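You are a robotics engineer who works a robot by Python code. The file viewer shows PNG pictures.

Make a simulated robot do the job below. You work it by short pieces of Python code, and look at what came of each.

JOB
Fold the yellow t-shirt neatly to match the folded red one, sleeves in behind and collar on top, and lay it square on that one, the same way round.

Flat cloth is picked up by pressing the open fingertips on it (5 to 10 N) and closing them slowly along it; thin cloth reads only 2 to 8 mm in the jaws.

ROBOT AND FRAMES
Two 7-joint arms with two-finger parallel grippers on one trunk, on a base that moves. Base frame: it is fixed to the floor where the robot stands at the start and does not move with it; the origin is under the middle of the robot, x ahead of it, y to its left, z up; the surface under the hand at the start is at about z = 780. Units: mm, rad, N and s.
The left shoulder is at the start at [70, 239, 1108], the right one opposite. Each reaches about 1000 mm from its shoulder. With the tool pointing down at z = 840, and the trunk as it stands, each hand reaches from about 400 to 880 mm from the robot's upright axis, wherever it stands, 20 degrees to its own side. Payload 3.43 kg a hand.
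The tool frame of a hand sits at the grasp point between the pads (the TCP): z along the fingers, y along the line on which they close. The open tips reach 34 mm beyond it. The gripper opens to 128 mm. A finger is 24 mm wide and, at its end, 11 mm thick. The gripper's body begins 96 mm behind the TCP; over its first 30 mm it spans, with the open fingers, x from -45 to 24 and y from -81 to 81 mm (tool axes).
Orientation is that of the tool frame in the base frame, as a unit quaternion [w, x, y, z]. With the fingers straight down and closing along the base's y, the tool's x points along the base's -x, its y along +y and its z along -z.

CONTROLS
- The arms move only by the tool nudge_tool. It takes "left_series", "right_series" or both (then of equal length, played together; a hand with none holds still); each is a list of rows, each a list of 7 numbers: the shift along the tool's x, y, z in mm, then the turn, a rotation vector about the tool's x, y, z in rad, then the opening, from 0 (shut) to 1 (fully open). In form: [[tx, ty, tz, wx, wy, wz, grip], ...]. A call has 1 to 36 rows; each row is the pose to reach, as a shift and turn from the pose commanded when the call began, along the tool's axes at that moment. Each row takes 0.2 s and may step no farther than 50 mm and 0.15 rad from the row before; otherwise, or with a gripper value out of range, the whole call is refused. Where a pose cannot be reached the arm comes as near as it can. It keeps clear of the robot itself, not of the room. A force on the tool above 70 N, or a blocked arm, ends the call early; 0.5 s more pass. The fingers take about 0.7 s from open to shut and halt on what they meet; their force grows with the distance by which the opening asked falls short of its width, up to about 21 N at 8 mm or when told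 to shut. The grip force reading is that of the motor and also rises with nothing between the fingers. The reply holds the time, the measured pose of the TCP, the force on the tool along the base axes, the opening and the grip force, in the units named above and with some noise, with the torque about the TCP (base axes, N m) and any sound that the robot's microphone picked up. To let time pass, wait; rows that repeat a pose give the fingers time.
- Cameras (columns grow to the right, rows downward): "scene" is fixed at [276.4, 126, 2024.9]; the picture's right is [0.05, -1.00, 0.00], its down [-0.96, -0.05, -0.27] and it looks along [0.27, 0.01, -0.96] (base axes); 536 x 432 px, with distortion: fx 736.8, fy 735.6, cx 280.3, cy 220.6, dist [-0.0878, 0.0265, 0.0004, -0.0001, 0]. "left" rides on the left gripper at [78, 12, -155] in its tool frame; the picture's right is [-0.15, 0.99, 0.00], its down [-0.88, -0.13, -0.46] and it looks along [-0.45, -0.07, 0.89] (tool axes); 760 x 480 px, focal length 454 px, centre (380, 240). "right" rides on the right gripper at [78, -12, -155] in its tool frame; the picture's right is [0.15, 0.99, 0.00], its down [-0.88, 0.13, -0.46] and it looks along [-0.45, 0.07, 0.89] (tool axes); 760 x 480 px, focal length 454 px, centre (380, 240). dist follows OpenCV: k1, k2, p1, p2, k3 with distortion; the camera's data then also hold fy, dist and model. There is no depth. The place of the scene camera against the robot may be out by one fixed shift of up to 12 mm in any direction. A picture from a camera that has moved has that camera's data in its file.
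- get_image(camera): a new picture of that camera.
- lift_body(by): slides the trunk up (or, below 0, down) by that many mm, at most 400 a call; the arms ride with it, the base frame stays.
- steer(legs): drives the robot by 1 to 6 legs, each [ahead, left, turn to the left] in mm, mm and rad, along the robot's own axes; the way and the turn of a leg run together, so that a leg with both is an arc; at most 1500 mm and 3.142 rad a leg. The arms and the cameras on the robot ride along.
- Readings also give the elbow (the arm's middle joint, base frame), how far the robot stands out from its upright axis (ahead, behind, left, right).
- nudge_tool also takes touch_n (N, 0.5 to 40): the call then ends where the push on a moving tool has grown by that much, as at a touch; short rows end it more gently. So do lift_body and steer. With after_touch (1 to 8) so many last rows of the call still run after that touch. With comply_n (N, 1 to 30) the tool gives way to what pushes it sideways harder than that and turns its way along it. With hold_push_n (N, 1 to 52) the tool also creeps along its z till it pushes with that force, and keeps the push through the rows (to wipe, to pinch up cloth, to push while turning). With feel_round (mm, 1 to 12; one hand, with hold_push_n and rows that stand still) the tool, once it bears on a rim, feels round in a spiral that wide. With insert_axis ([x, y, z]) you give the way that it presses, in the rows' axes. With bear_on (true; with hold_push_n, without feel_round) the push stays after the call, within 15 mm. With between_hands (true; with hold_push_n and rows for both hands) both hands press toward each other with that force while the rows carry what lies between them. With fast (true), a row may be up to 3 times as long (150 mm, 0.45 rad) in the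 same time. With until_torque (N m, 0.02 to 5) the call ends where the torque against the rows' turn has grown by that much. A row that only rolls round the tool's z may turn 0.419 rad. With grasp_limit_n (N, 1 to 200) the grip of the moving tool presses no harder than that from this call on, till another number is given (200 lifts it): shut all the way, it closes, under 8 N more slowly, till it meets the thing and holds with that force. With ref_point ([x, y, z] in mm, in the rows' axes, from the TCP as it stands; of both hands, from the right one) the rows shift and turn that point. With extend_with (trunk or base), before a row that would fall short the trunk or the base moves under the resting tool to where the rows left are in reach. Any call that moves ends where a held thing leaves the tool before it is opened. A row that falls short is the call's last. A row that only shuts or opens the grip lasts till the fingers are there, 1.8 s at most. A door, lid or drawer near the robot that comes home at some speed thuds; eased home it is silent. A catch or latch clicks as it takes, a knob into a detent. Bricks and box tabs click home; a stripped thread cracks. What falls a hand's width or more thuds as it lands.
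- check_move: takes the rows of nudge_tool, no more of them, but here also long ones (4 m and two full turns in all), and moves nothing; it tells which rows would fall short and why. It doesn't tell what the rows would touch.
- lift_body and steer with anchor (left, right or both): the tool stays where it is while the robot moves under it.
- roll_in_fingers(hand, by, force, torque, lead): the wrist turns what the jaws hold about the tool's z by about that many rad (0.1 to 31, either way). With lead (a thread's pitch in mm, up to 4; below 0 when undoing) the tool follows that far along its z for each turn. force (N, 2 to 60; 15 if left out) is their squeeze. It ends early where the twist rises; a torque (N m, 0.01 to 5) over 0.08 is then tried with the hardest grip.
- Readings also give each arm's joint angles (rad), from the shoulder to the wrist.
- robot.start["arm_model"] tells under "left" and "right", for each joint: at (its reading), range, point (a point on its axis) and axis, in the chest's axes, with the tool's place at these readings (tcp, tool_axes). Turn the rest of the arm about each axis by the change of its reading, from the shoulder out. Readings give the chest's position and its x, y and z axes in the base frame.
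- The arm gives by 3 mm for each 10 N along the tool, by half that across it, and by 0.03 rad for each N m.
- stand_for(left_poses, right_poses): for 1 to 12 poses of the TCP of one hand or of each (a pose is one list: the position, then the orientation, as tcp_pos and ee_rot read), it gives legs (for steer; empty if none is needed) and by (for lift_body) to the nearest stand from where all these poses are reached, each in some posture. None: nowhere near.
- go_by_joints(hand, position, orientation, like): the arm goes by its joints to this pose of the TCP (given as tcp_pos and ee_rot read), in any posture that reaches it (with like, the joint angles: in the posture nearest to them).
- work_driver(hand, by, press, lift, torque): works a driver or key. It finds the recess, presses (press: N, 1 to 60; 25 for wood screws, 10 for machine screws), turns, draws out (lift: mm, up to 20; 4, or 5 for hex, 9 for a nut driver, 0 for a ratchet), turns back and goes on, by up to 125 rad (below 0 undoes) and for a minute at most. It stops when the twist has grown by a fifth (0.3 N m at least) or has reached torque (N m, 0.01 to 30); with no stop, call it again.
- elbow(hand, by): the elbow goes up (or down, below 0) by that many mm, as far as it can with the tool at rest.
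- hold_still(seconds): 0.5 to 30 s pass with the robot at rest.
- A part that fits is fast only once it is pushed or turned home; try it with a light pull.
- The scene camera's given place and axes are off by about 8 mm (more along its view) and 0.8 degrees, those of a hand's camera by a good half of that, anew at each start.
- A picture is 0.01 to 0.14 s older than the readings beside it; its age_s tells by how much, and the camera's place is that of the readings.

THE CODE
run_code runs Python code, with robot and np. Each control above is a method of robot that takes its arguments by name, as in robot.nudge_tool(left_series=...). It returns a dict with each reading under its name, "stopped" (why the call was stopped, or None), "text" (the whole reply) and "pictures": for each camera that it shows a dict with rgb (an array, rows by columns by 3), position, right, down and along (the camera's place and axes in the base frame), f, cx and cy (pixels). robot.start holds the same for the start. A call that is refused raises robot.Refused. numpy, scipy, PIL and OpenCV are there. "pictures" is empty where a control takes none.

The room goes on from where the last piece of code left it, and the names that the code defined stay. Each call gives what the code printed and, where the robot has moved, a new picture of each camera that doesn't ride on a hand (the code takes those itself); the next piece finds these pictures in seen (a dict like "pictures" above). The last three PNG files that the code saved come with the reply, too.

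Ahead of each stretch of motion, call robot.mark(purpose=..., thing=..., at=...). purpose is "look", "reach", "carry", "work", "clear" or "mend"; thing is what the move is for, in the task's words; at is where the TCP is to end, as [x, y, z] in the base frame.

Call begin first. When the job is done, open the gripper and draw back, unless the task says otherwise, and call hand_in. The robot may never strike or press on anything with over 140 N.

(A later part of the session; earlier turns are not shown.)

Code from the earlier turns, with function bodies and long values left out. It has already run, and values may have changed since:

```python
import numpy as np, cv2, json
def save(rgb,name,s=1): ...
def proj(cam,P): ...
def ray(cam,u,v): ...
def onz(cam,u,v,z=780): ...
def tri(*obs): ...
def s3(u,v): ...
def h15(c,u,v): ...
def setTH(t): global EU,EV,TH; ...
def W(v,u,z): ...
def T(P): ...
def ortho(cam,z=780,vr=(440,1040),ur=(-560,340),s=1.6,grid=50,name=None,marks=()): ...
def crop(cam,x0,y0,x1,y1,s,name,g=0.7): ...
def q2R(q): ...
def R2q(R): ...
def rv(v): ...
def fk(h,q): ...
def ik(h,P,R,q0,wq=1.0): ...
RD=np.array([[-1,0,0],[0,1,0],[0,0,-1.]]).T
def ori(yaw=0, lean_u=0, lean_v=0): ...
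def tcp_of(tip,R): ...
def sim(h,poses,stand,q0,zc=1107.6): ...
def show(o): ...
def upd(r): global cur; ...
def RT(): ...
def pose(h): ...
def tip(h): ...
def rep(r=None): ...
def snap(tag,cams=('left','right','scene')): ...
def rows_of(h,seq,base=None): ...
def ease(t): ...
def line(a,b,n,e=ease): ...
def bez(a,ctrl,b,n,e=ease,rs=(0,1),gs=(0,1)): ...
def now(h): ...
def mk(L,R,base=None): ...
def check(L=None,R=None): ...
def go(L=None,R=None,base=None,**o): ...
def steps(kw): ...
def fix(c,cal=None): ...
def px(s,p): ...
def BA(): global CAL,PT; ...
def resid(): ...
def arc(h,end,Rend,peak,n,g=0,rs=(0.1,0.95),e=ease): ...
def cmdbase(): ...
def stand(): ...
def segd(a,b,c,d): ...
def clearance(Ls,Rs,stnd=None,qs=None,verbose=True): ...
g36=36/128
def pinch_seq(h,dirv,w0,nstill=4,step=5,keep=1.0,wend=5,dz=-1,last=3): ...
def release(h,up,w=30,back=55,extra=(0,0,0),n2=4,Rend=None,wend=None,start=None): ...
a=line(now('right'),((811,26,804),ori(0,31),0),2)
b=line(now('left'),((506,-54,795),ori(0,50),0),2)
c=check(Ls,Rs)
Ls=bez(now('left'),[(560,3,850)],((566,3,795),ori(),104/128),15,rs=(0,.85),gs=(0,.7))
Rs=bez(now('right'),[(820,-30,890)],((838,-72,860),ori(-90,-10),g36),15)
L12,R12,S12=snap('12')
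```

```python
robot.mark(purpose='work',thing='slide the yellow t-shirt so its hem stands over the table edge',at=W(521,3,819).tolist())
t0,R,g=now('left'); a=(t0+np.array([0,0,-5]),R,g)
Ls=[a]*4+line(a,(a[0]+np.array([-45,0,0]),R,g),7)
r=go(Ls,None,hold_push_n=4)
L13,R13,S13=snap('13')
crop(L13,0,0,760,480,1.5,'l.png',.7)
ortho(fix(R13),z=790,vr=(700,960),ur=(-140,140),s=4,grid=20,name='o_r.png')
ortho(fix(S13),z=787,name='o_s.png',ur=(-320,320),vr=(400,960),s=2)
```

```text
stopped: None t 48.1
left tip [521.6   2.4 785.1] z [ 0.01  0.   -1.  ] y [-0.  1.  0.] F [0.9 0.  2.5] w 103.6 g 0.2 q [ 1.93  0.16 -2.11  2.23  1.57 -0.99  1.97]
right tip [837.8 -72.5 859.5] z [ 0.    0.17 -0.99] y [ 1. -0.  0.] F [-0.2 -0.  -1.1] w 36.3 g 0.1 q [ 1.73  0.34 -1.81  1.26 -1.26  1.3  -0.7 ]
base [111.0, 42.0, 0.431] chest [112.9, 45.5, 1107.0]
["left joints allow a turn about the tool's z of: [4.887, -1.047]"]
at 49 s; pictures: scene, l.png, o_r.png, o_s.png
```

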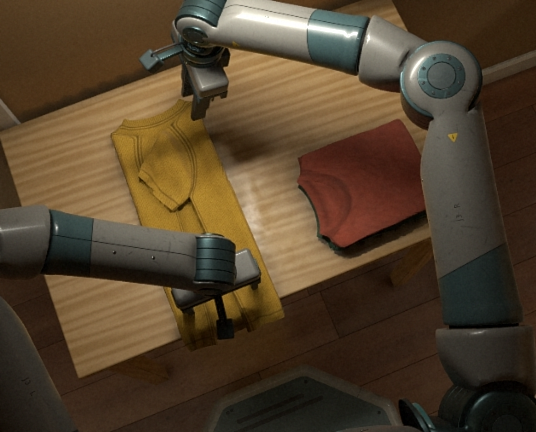

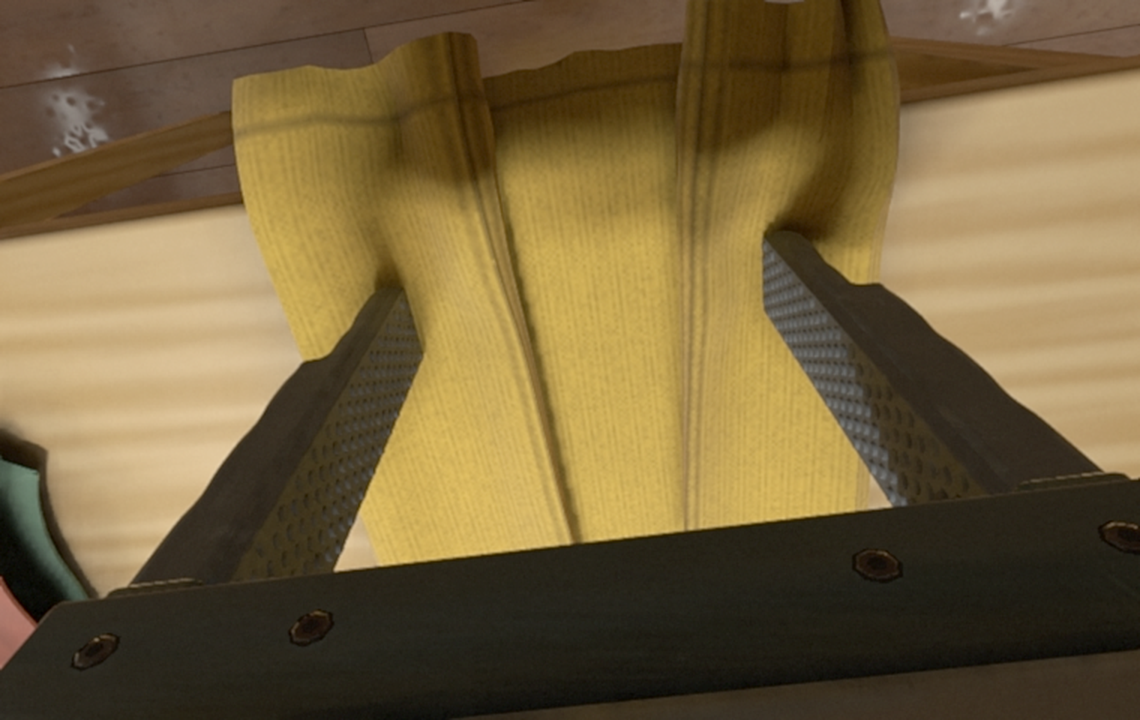

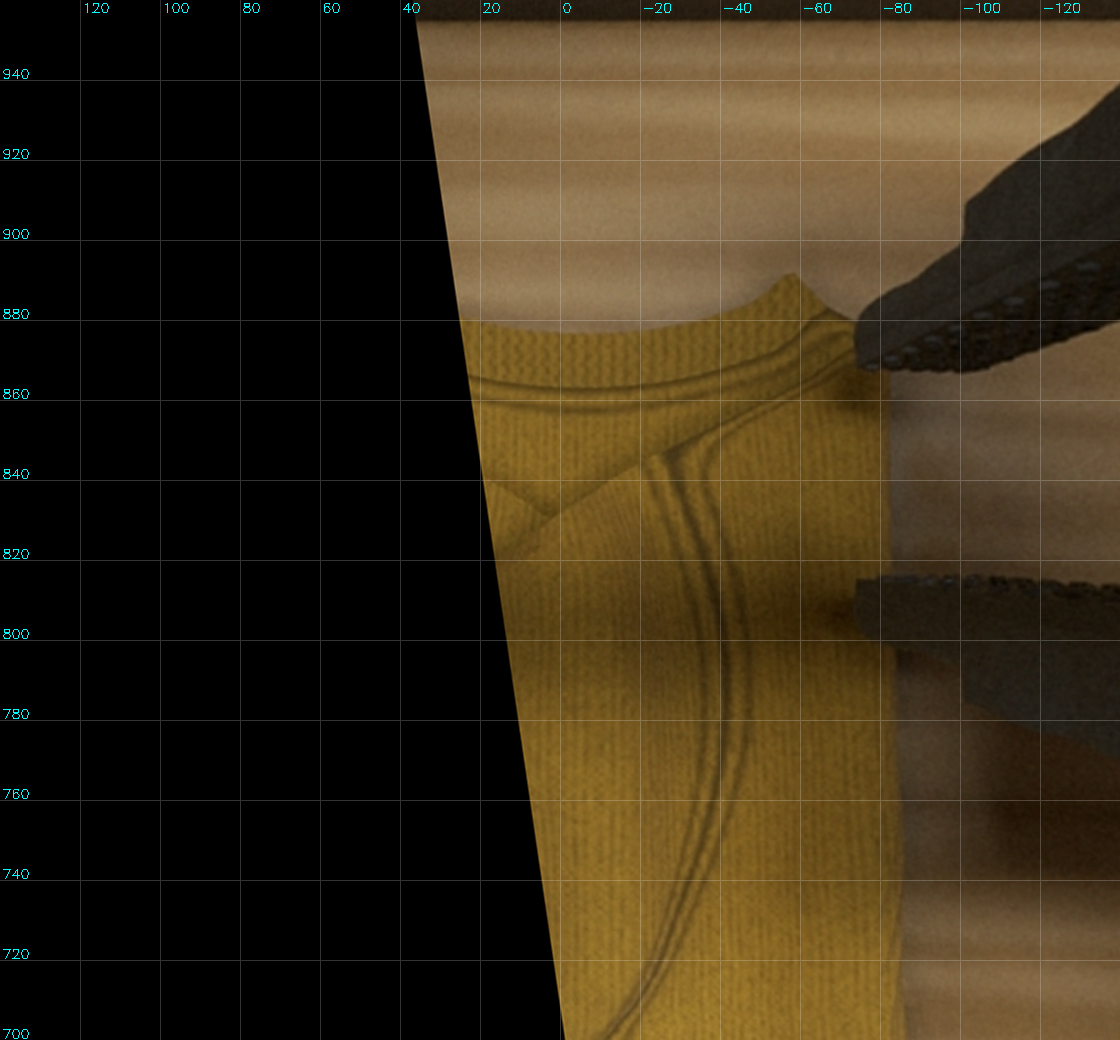

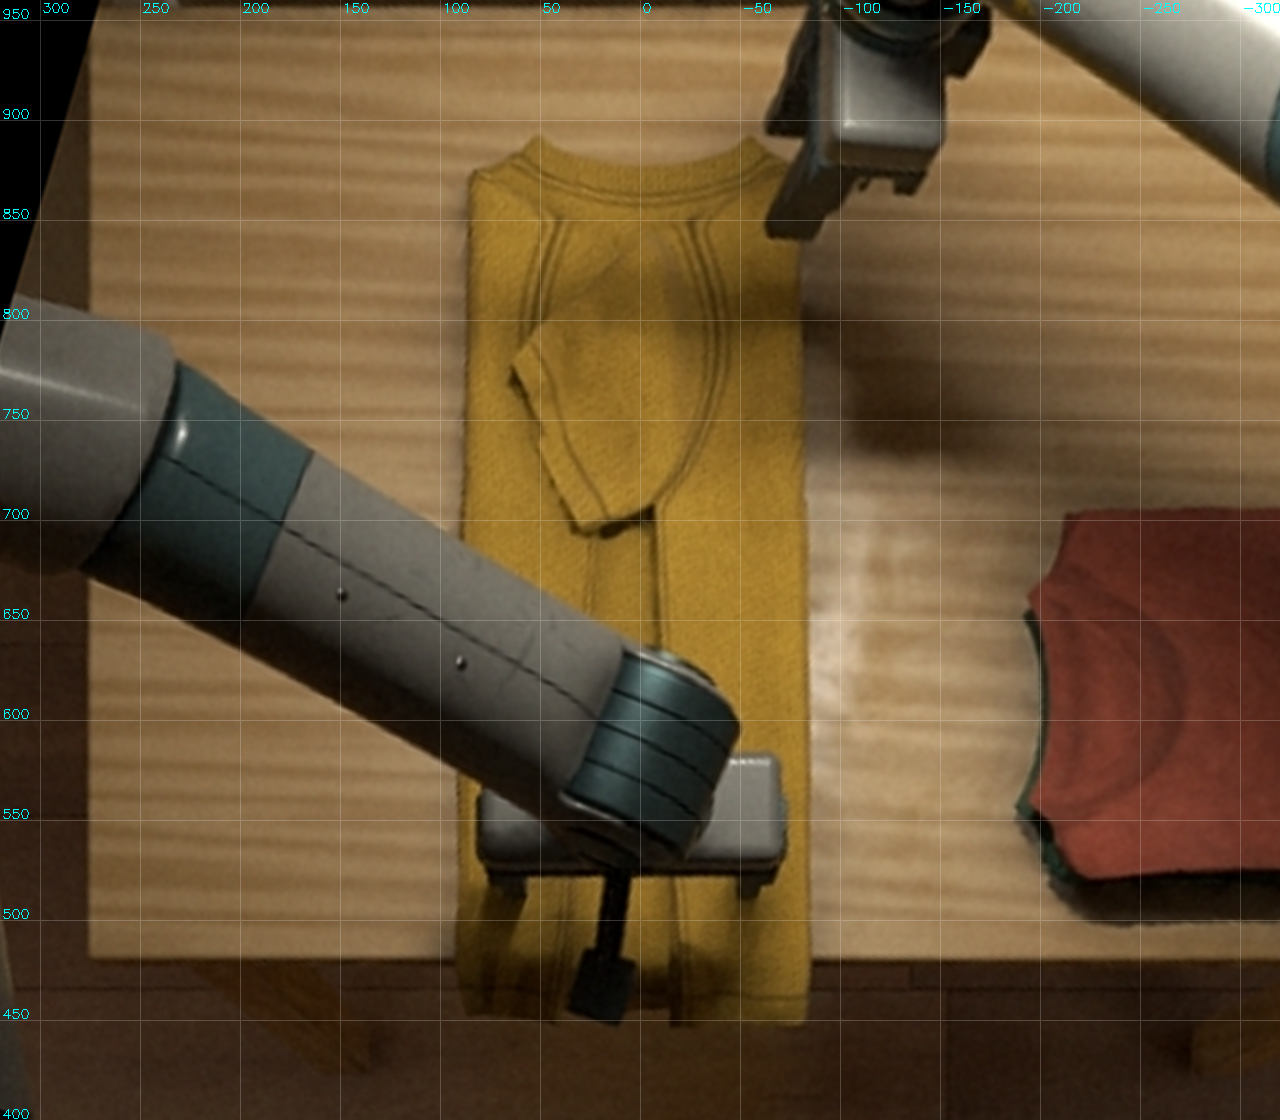

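```python
Ls=bez(now('left'),[(521,3,880),(800,80,890)],((847,69,825),ori(-90,8),g36),19,rs=(0.1,.95),gs=(.15,.7))
Rs=line(now('right'),((847,-64,825),ori(-90,-8),g36),19)
clearance(Ls,Rs); c=check(Ls,Rs)
if 'every row' in c['text']:
    robot.mark(purpose='reach',thing='yellow t-shirt, both shoulders',at=W(848,74,819).tolist())
    r=go(Ls,Rs)
    L14,R14,S14=snap('14')
    ortho(fix(L14),z=789,vr=(740,940),ur=(-140,140),s=4,grid=20,name='o_l.png')
    ortho(fix(R14),z=789,vr=(740,940),ur=(-140,140),s=4,grid=20,name='o_r.png')
    ortho(fix(S14),z=787,name='o_s.png',ur=(-320,320),vr=(400,960),s=2)
```

```text
gap [212, 209, 201, 191, 179, 165, 150, 137, 124, 114, 95, 79, 65, 54, 48, 44, 43, 42, 42] ikerr 0.0 0.0
left_series 19 max step 25.9 0.127
right_series 19 max step 2.5 0.002
CHECK: every row is in reach
stopped: None t 53.1
left tip [846.8  69.1 822. ] z [-0.01 -0.14 -0.99] y [ 1.   -0.   -0.01] F [0.  0.3 0.4] w 35.6 g 0.0 q [ 1.7   0.32 -1.86  1.21  1.87 -1.28 -0.74]
right tip [846.8 -63.3 824.7] z [-0.    0.15 -0.99] y [ 1. -0. -0.] F [-0.5 -1.  -0.4] w 36.3 g 0.0 q [ 1.68  0.29 -1.83  1.2  -1.29  1.29 -0.71]
base [111.0, 42.0, 0.431] chest [113.6, 46.3, 1107.5]
["left joints allow a turn about the tool's z of: [2.269, -4.014]", "right joints allow a turn about the tool's z of: [4.014, -2.269]"]
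at 53 s; pictures: scene, o_l.png, o_r.png, o_s.png
```

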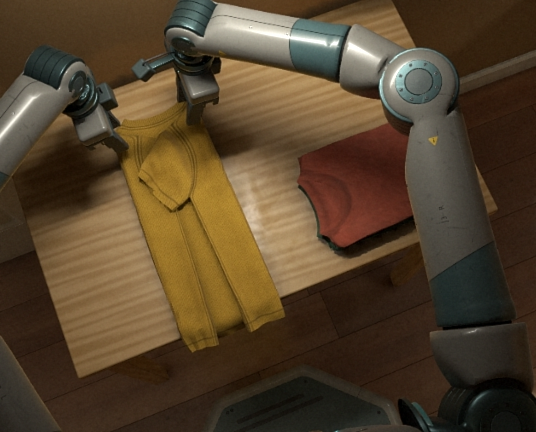

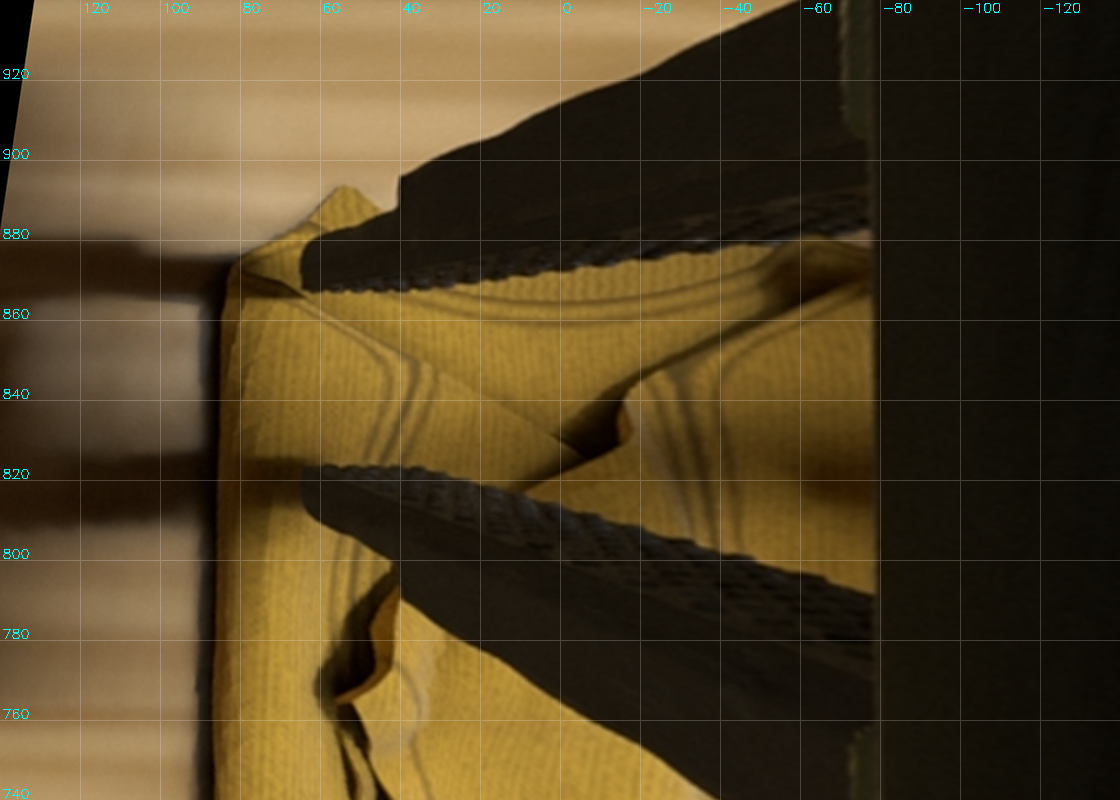

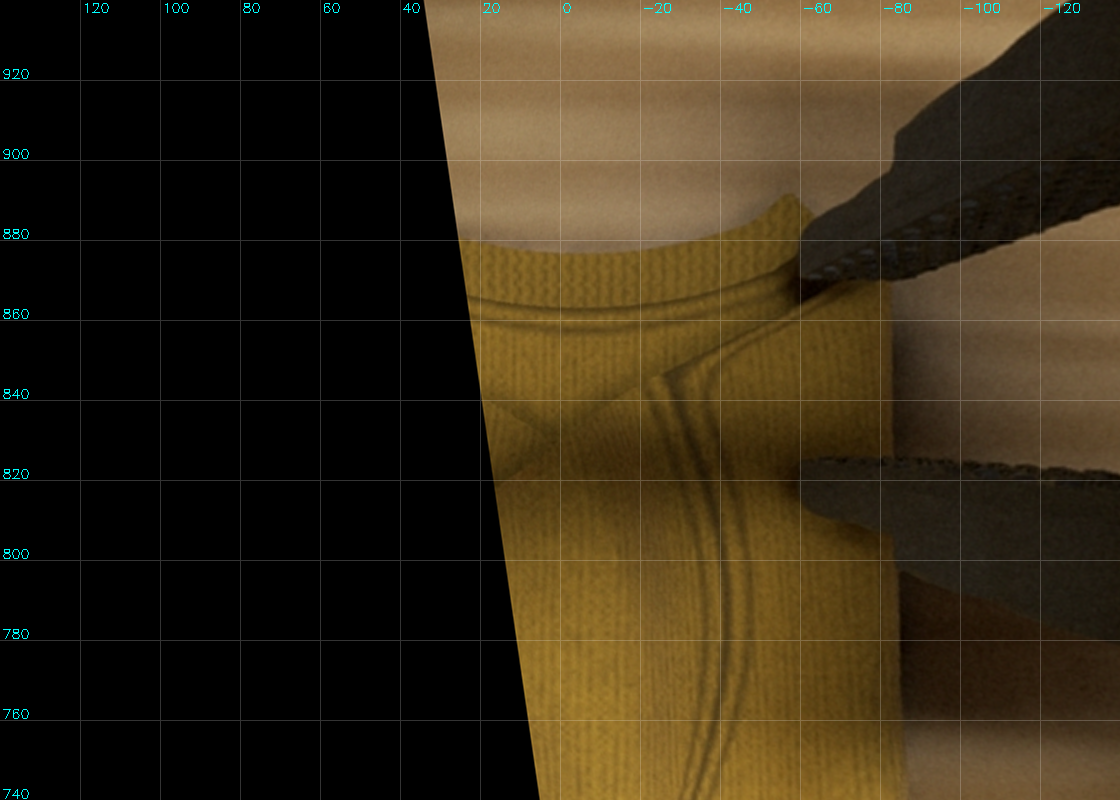

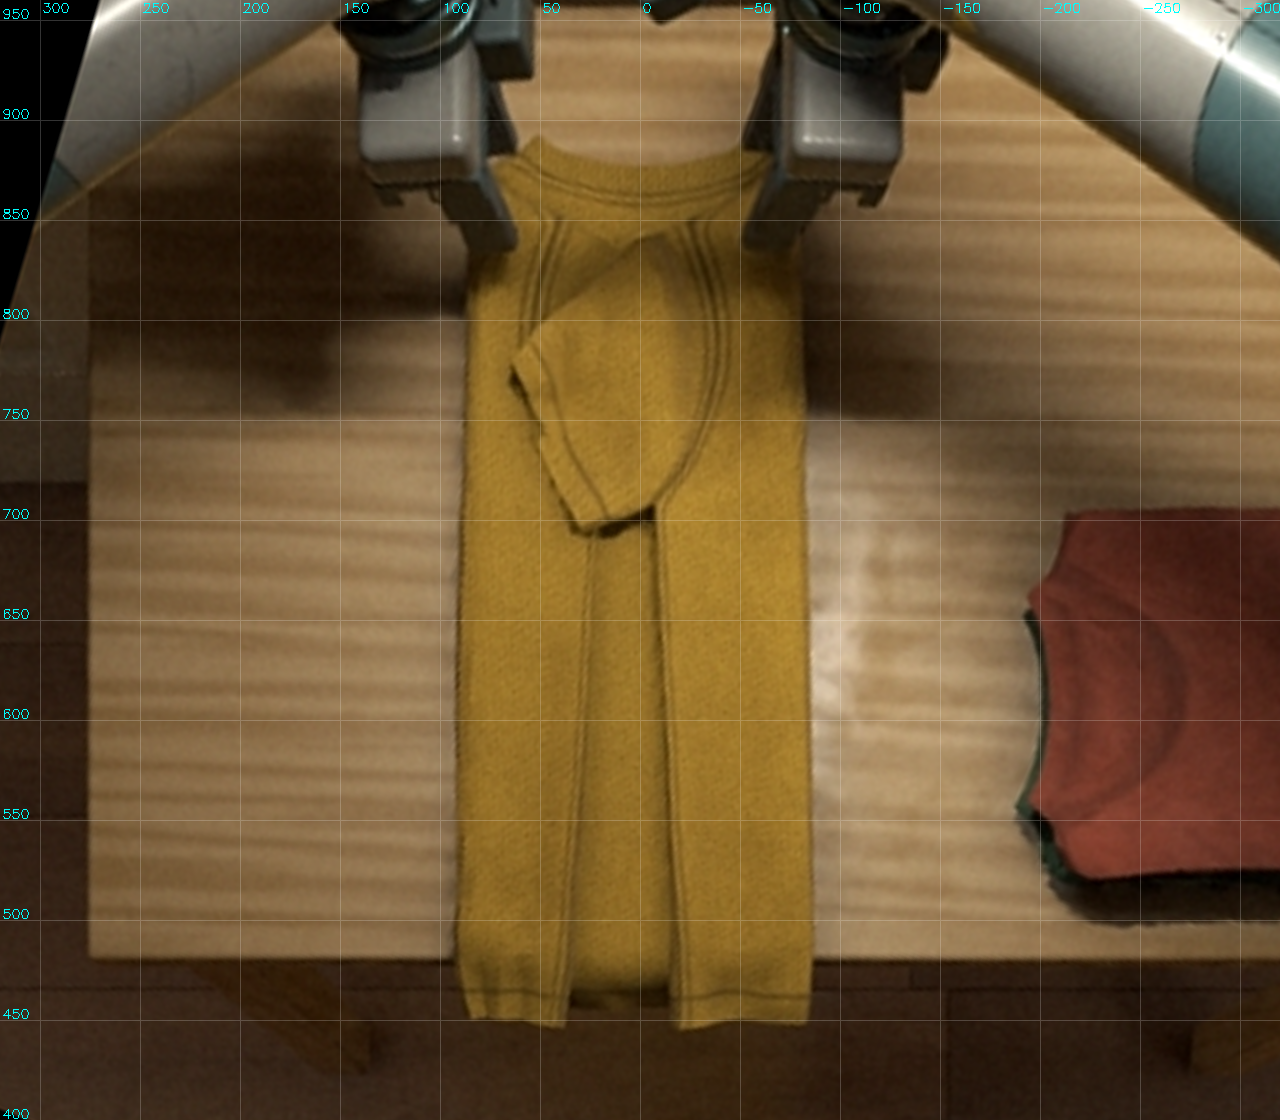

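```python
g38=38/128
Ls=line(now('left'),((846,68,790),ori(-90,8),g36),3); Rs=line(now('right'),((846,-63,790),ori(-90,-8),g36),3)
r=go(Ls,Rs)
Ls=pinch_seq('left',(-1,0,0),36,wend=8,dz=-2,last=2); Rs=pinch_seq('right',(-1,0,0),36,wend=8,dz=-2,last=2)
r=go(Ls,Rs,hold_push_n=8)
L15,R15,S15=snap('15')
crop(L15,180,60,580,360,3,'c1.png',.6);crop(R15,180,0,580,360,3,'c2.png',.6)
ortho(fix(S15),z=787,name='o_s.png',ur=(-320,320),vr=(400,960),s=2)
```

```text
stopped: None t 54.1
left tip [846.4  67.6 790.5] z [ 0.   -0.14 -0.99] y [ 1. -0.  0.] F [-0.9 -0.   0.8] w 35.6 g 0.1 q [ 1.65  0.32 -1.86  1.22  1.83 -1.24 -0.73]
right tip [846.5 -62.9 790. ] z [ 0.    0.13 -0.99] y [ 1. -0.  0.] F [-0.1 -0.9 -0.4] w 36.3 g 0.1 q [ 1.64  0.28 -1.85  1.19 -1.33  1.25 -0.71]
base [111.0, 42.0, 0.431] chest [113.5, 46.3, 1107.6]
["left joints allow a turn about the tool's z of: [2.269, -4.014]", "right joints allow a turn about the tool's z of: [4.014, -2.269]"]
stopped: None t 61.7
left tip [832.9  66.1 784.9] z [ 0.01 -0.14 -0.99] y [1.   0.   0.01] F [ 1.3 -0.2  8.6] w 4.0 g 7.6 q [ 1.65  0.34 -1.86  1.28  1.8  -1.22 -0.68]
right tip [833.1 -61.8 785.6] z [ 0.    0.14 -0.99] y [1.   0.01 0.01] F [ 0.8 -0.4  7.7] w 3.6 g 20.9 q [ 1.64  0.3  -1.85  1.25 -1.35  1.23 -0.67]
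base [111.0, 42.0, 0.431] chest [112.1, 45.6, 1107.6]
["left joints allow a turn about the tool's z of: [2.269, -4.014]", "right joints allow a turn about the tool's z of: [4.014, -2.269]"]
at 62 s; pictures: scene, c1.png, c2.png, o_s.png
```

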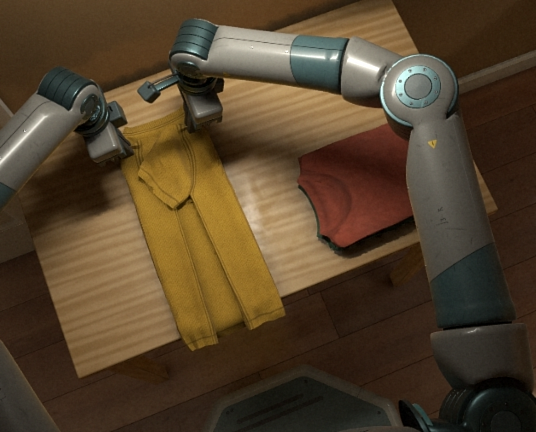

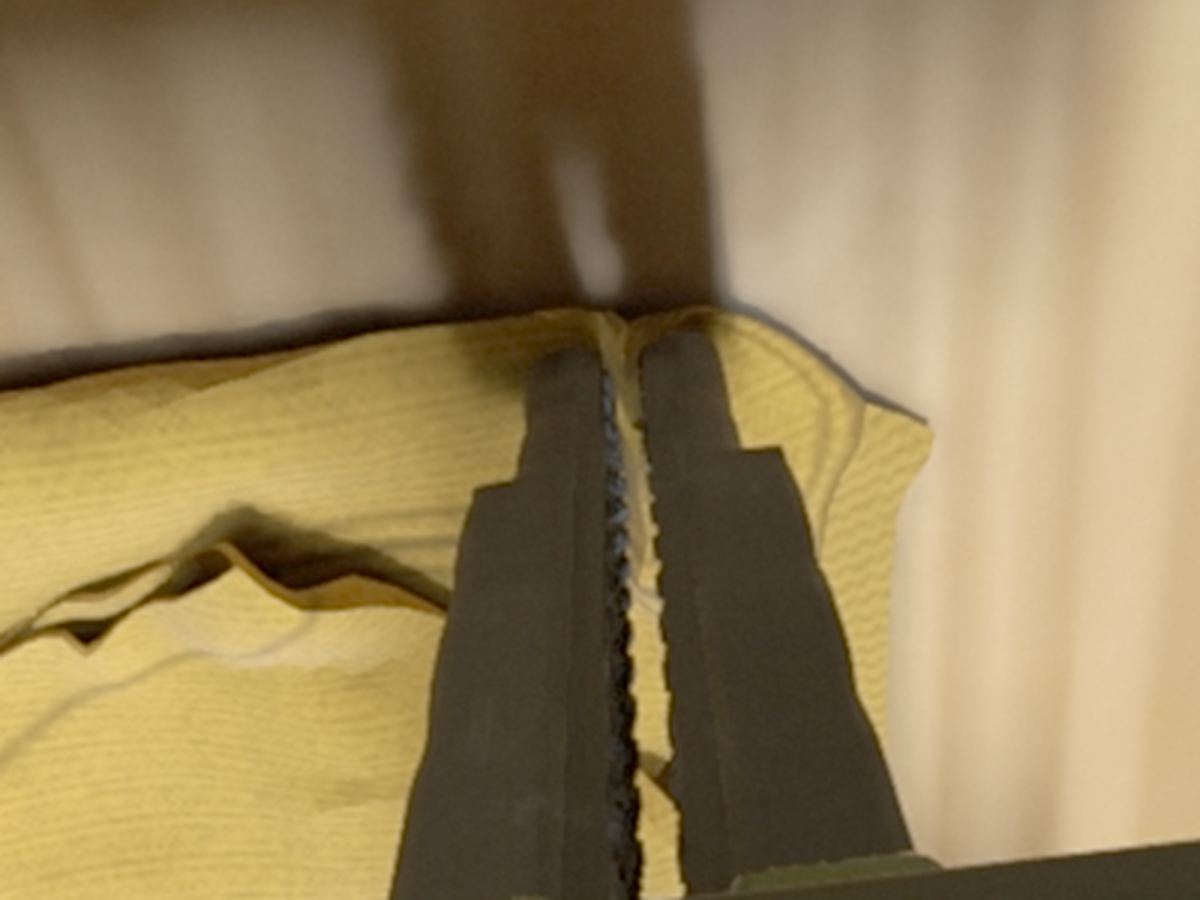

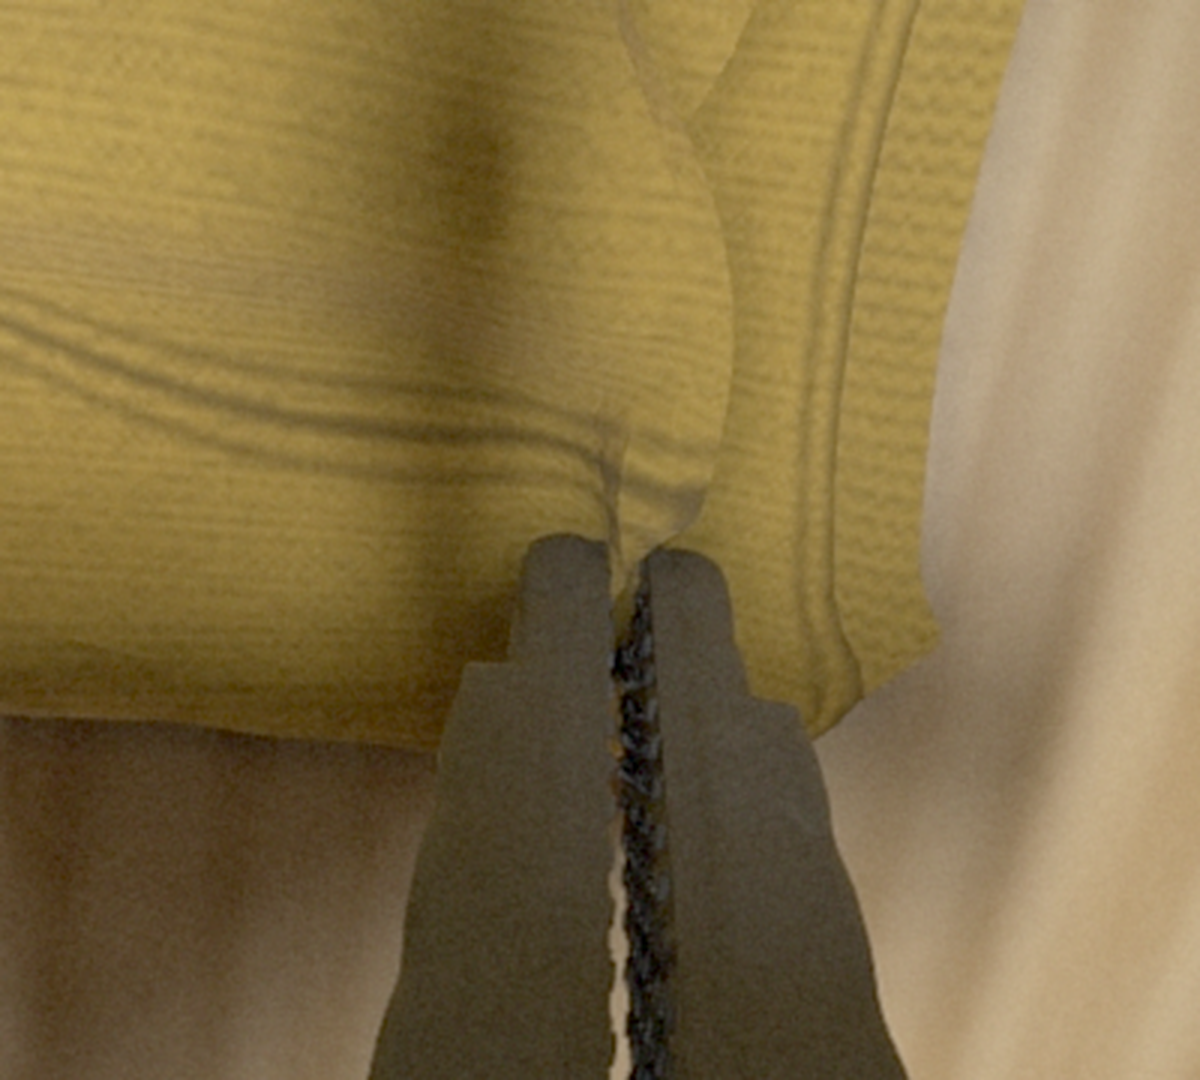

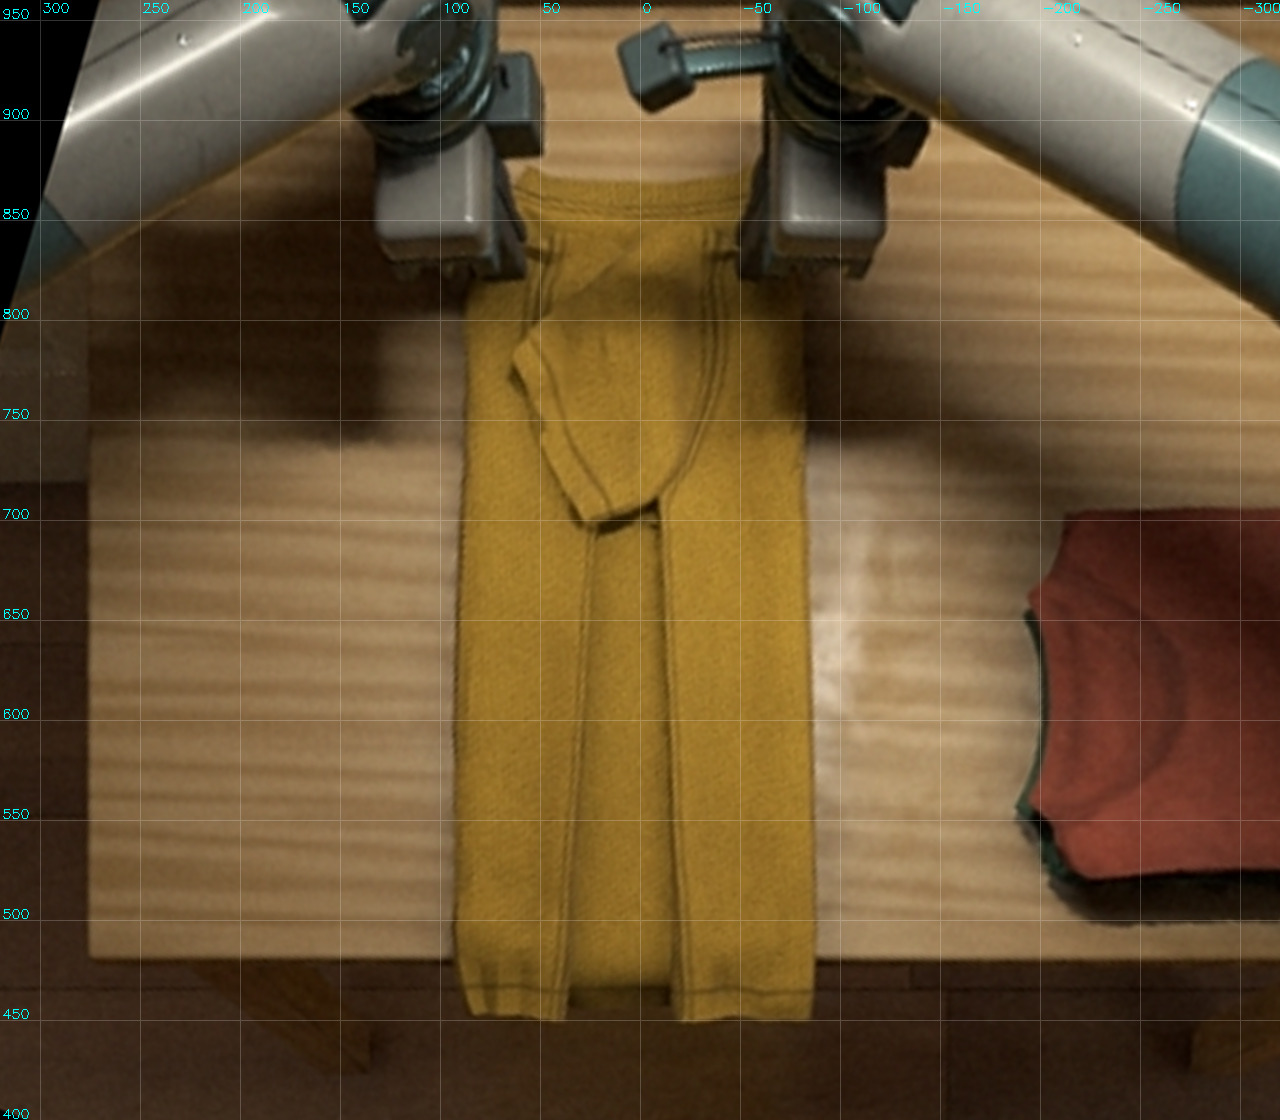

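```python
robot.mark(purpose='work',thing='fold the collar half of the yellow t-shirt over onto the hem',at=W(470,70,835).tolist())
def o2(h,lv,sp=8,yaw=0):
    s=1 if h=='left' else -1
    return rv([0,0,np.radians(yaw)])@rv([0,np.radians(lv),0])@rv([-np.radians(s*sp),0,0])@rv([0,0,np.radians(-90)])@RD
Ls=bez(now('left'),[(822,67,850)],((768,68,905),o2('left',-20),0),10,rs=(.15,1))
Rs=bez(now('right'),[(822,-62,850)],((768,-63,905),o2('right',-20),0),10,rs=(.15,1))
clearance(Ls,Rs); c=check(Ls,Rs)
if 'every row' in c['text']:
    r=go(Ls,Rs,base=cmdbase())
    L16,R16,S16=snap('16')
    crop(L16,0,0,760,480,1.5,'l.png',.7);crop(R16,0,0,760,480,1.5,'r.png',.7)
    crop(S16,60,40,330,370,4,'s.png',.8)
```

```text
gap [36, 36, 37, 37, 38, 38, 39, 39, 40, 40] ikerr 0.0 0.0
left_series 10 max step 18.6 0.052
right_series 10 max step 18.5 0.052
CHECK: every row is in reach
stopped: None t 64.1
left tip [767.6  68.1 902.8] z [ 0.34 -0.14 -0.93] y [ 0.94 -0.    0.34] F [-0.3 -0.5  0. ] w 4.0 g 6.9 q [ 1.9   0.52 -1.88  1.9   1.47 -1.14 -0.17]
right tip [767.  -63.6 903. ] z [ 0.33  0.13 -0.93] y [ 0.94 -0.    0.33] F [-0.5  0.2 -1.2] w 3.3 g 21.1 q [ 1.9   0.47 -1.88  1.88 -1.66  1.14 -0.15]
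base [111.0, 42.0, 0.431] chest [112.3, 45.7, 1107.1]
["left joints allow a turn about the tool's z of: [2.793, -3.142]", "right joints allow a turn about the tool's z of: [3.142, -2.793]"]
at 64 s; pictures: scene, l.png, r.png, s.png
```

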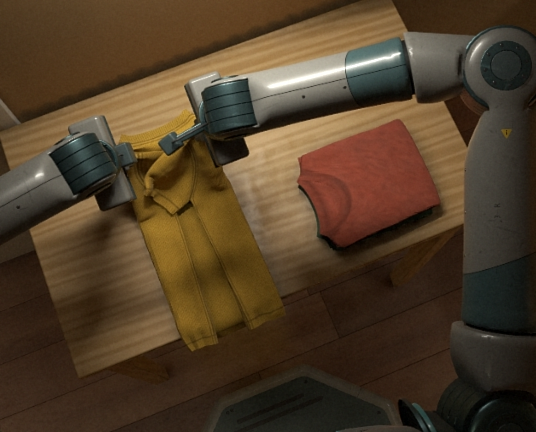

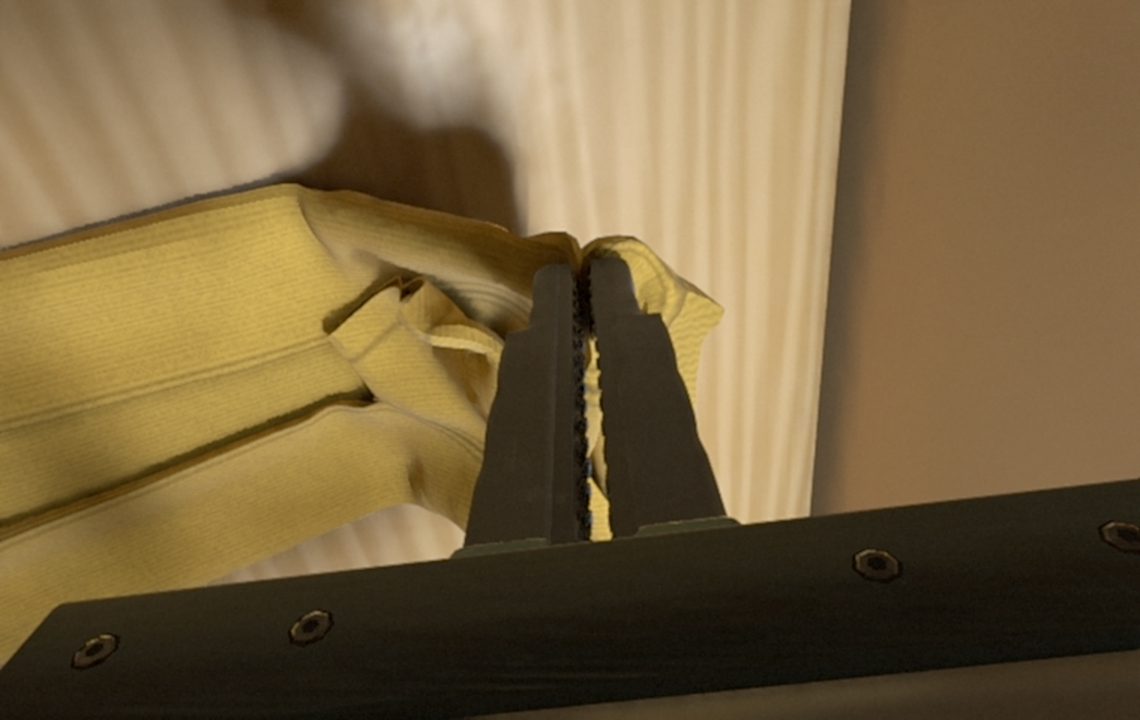

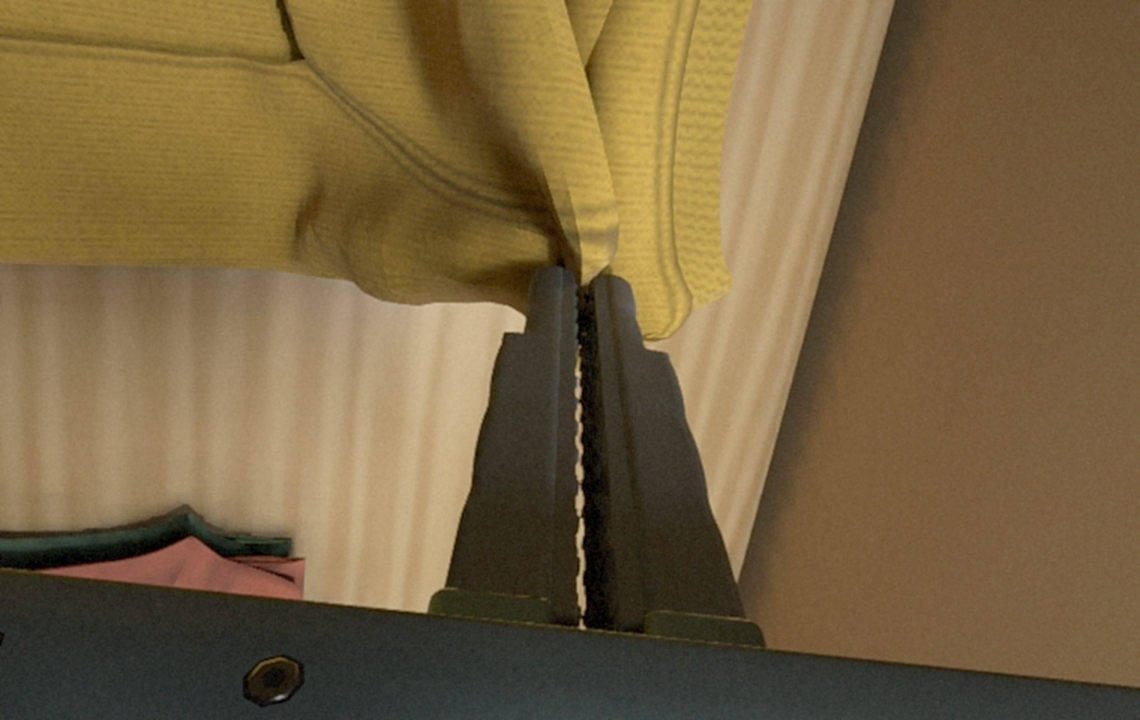

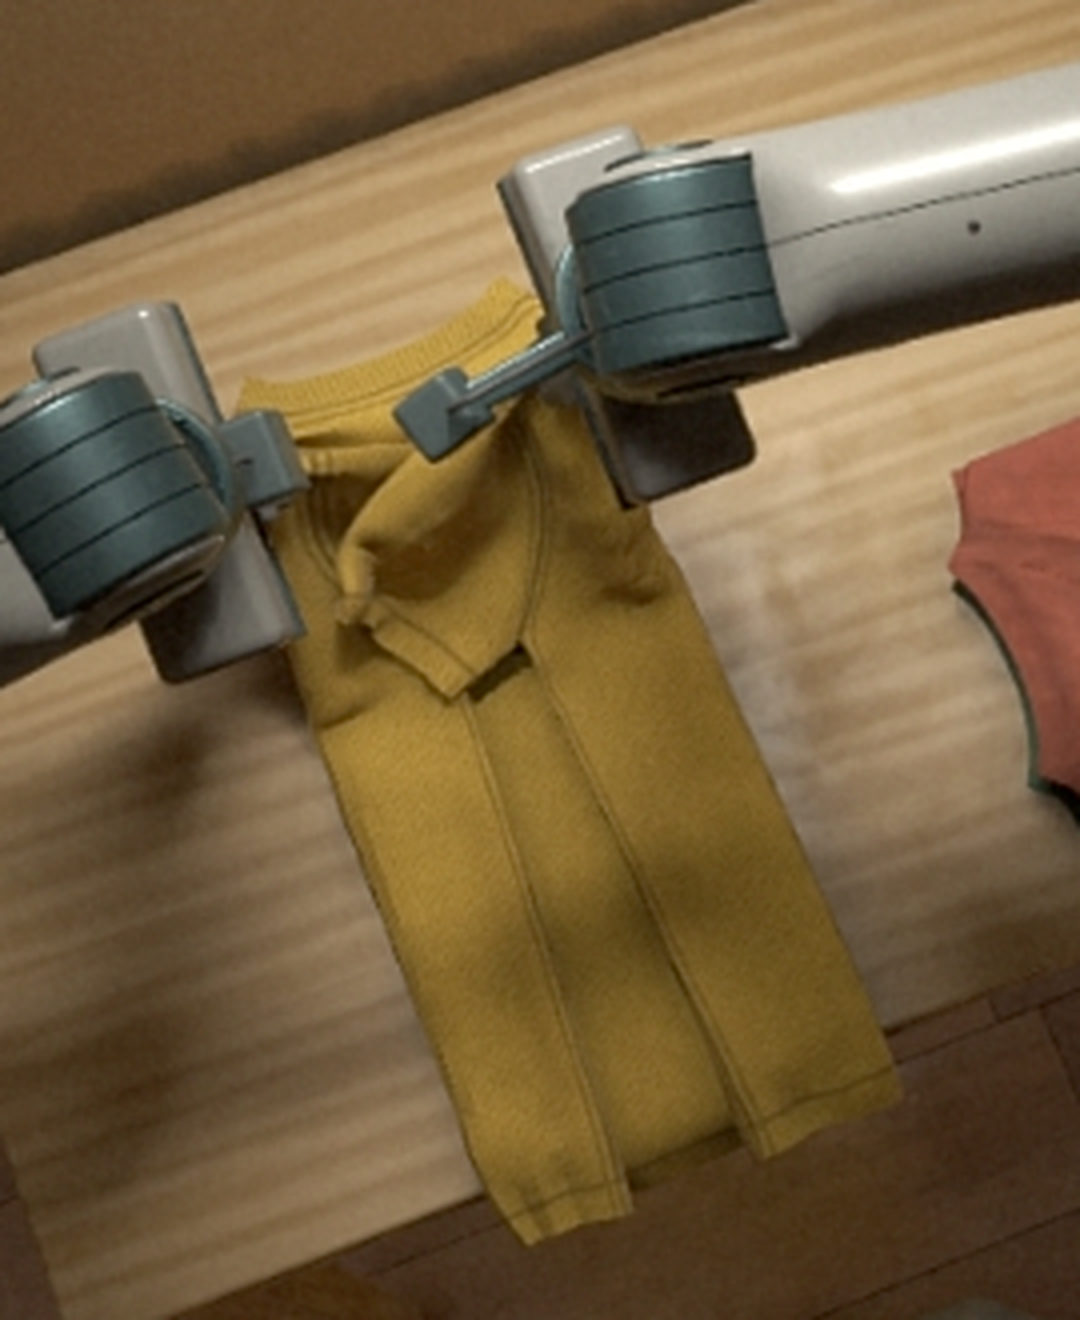

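```python
r=upd(robot.steer(legs=[[-205,0,0]])); rep(r)
L17,R17,S17=snap('17')
crop(L17,0,0,760,480,1.5,'l.png',.7);crop(R17,0,0,760,480,1.5,'r.png',.7)
crop(S17,60,100,330,400,4,'s.png',.8)
```

```text
stopped: None t 66.7
left tip [564.2  69.5 902.2] z [ 0.34 -0.14 -0.93] y [ 0.94 -0.    0.34] F [-0.3 -0.5  0.3] w 4.0 g 6.9 q [ 1.9   0.52 -1.88  1.9   1.47 -1.14 -0.18]
right tip [563.9 -62.7 902.7] z [ 0.34  0.14 -0.93] y [ 0.94 -0.    0.34] F [-0.2 -0.  -0.7] w 3.3 g 21.0 q [ 1.9   0.47 -1.88  1.88 -1.67  1.13 -0.15]
base [-78.1, -36.7, 0.425] chest [-72.6, -38.5, 1107.1]
at 67 s; pictures: scene, l.png, r.png, s.png
```

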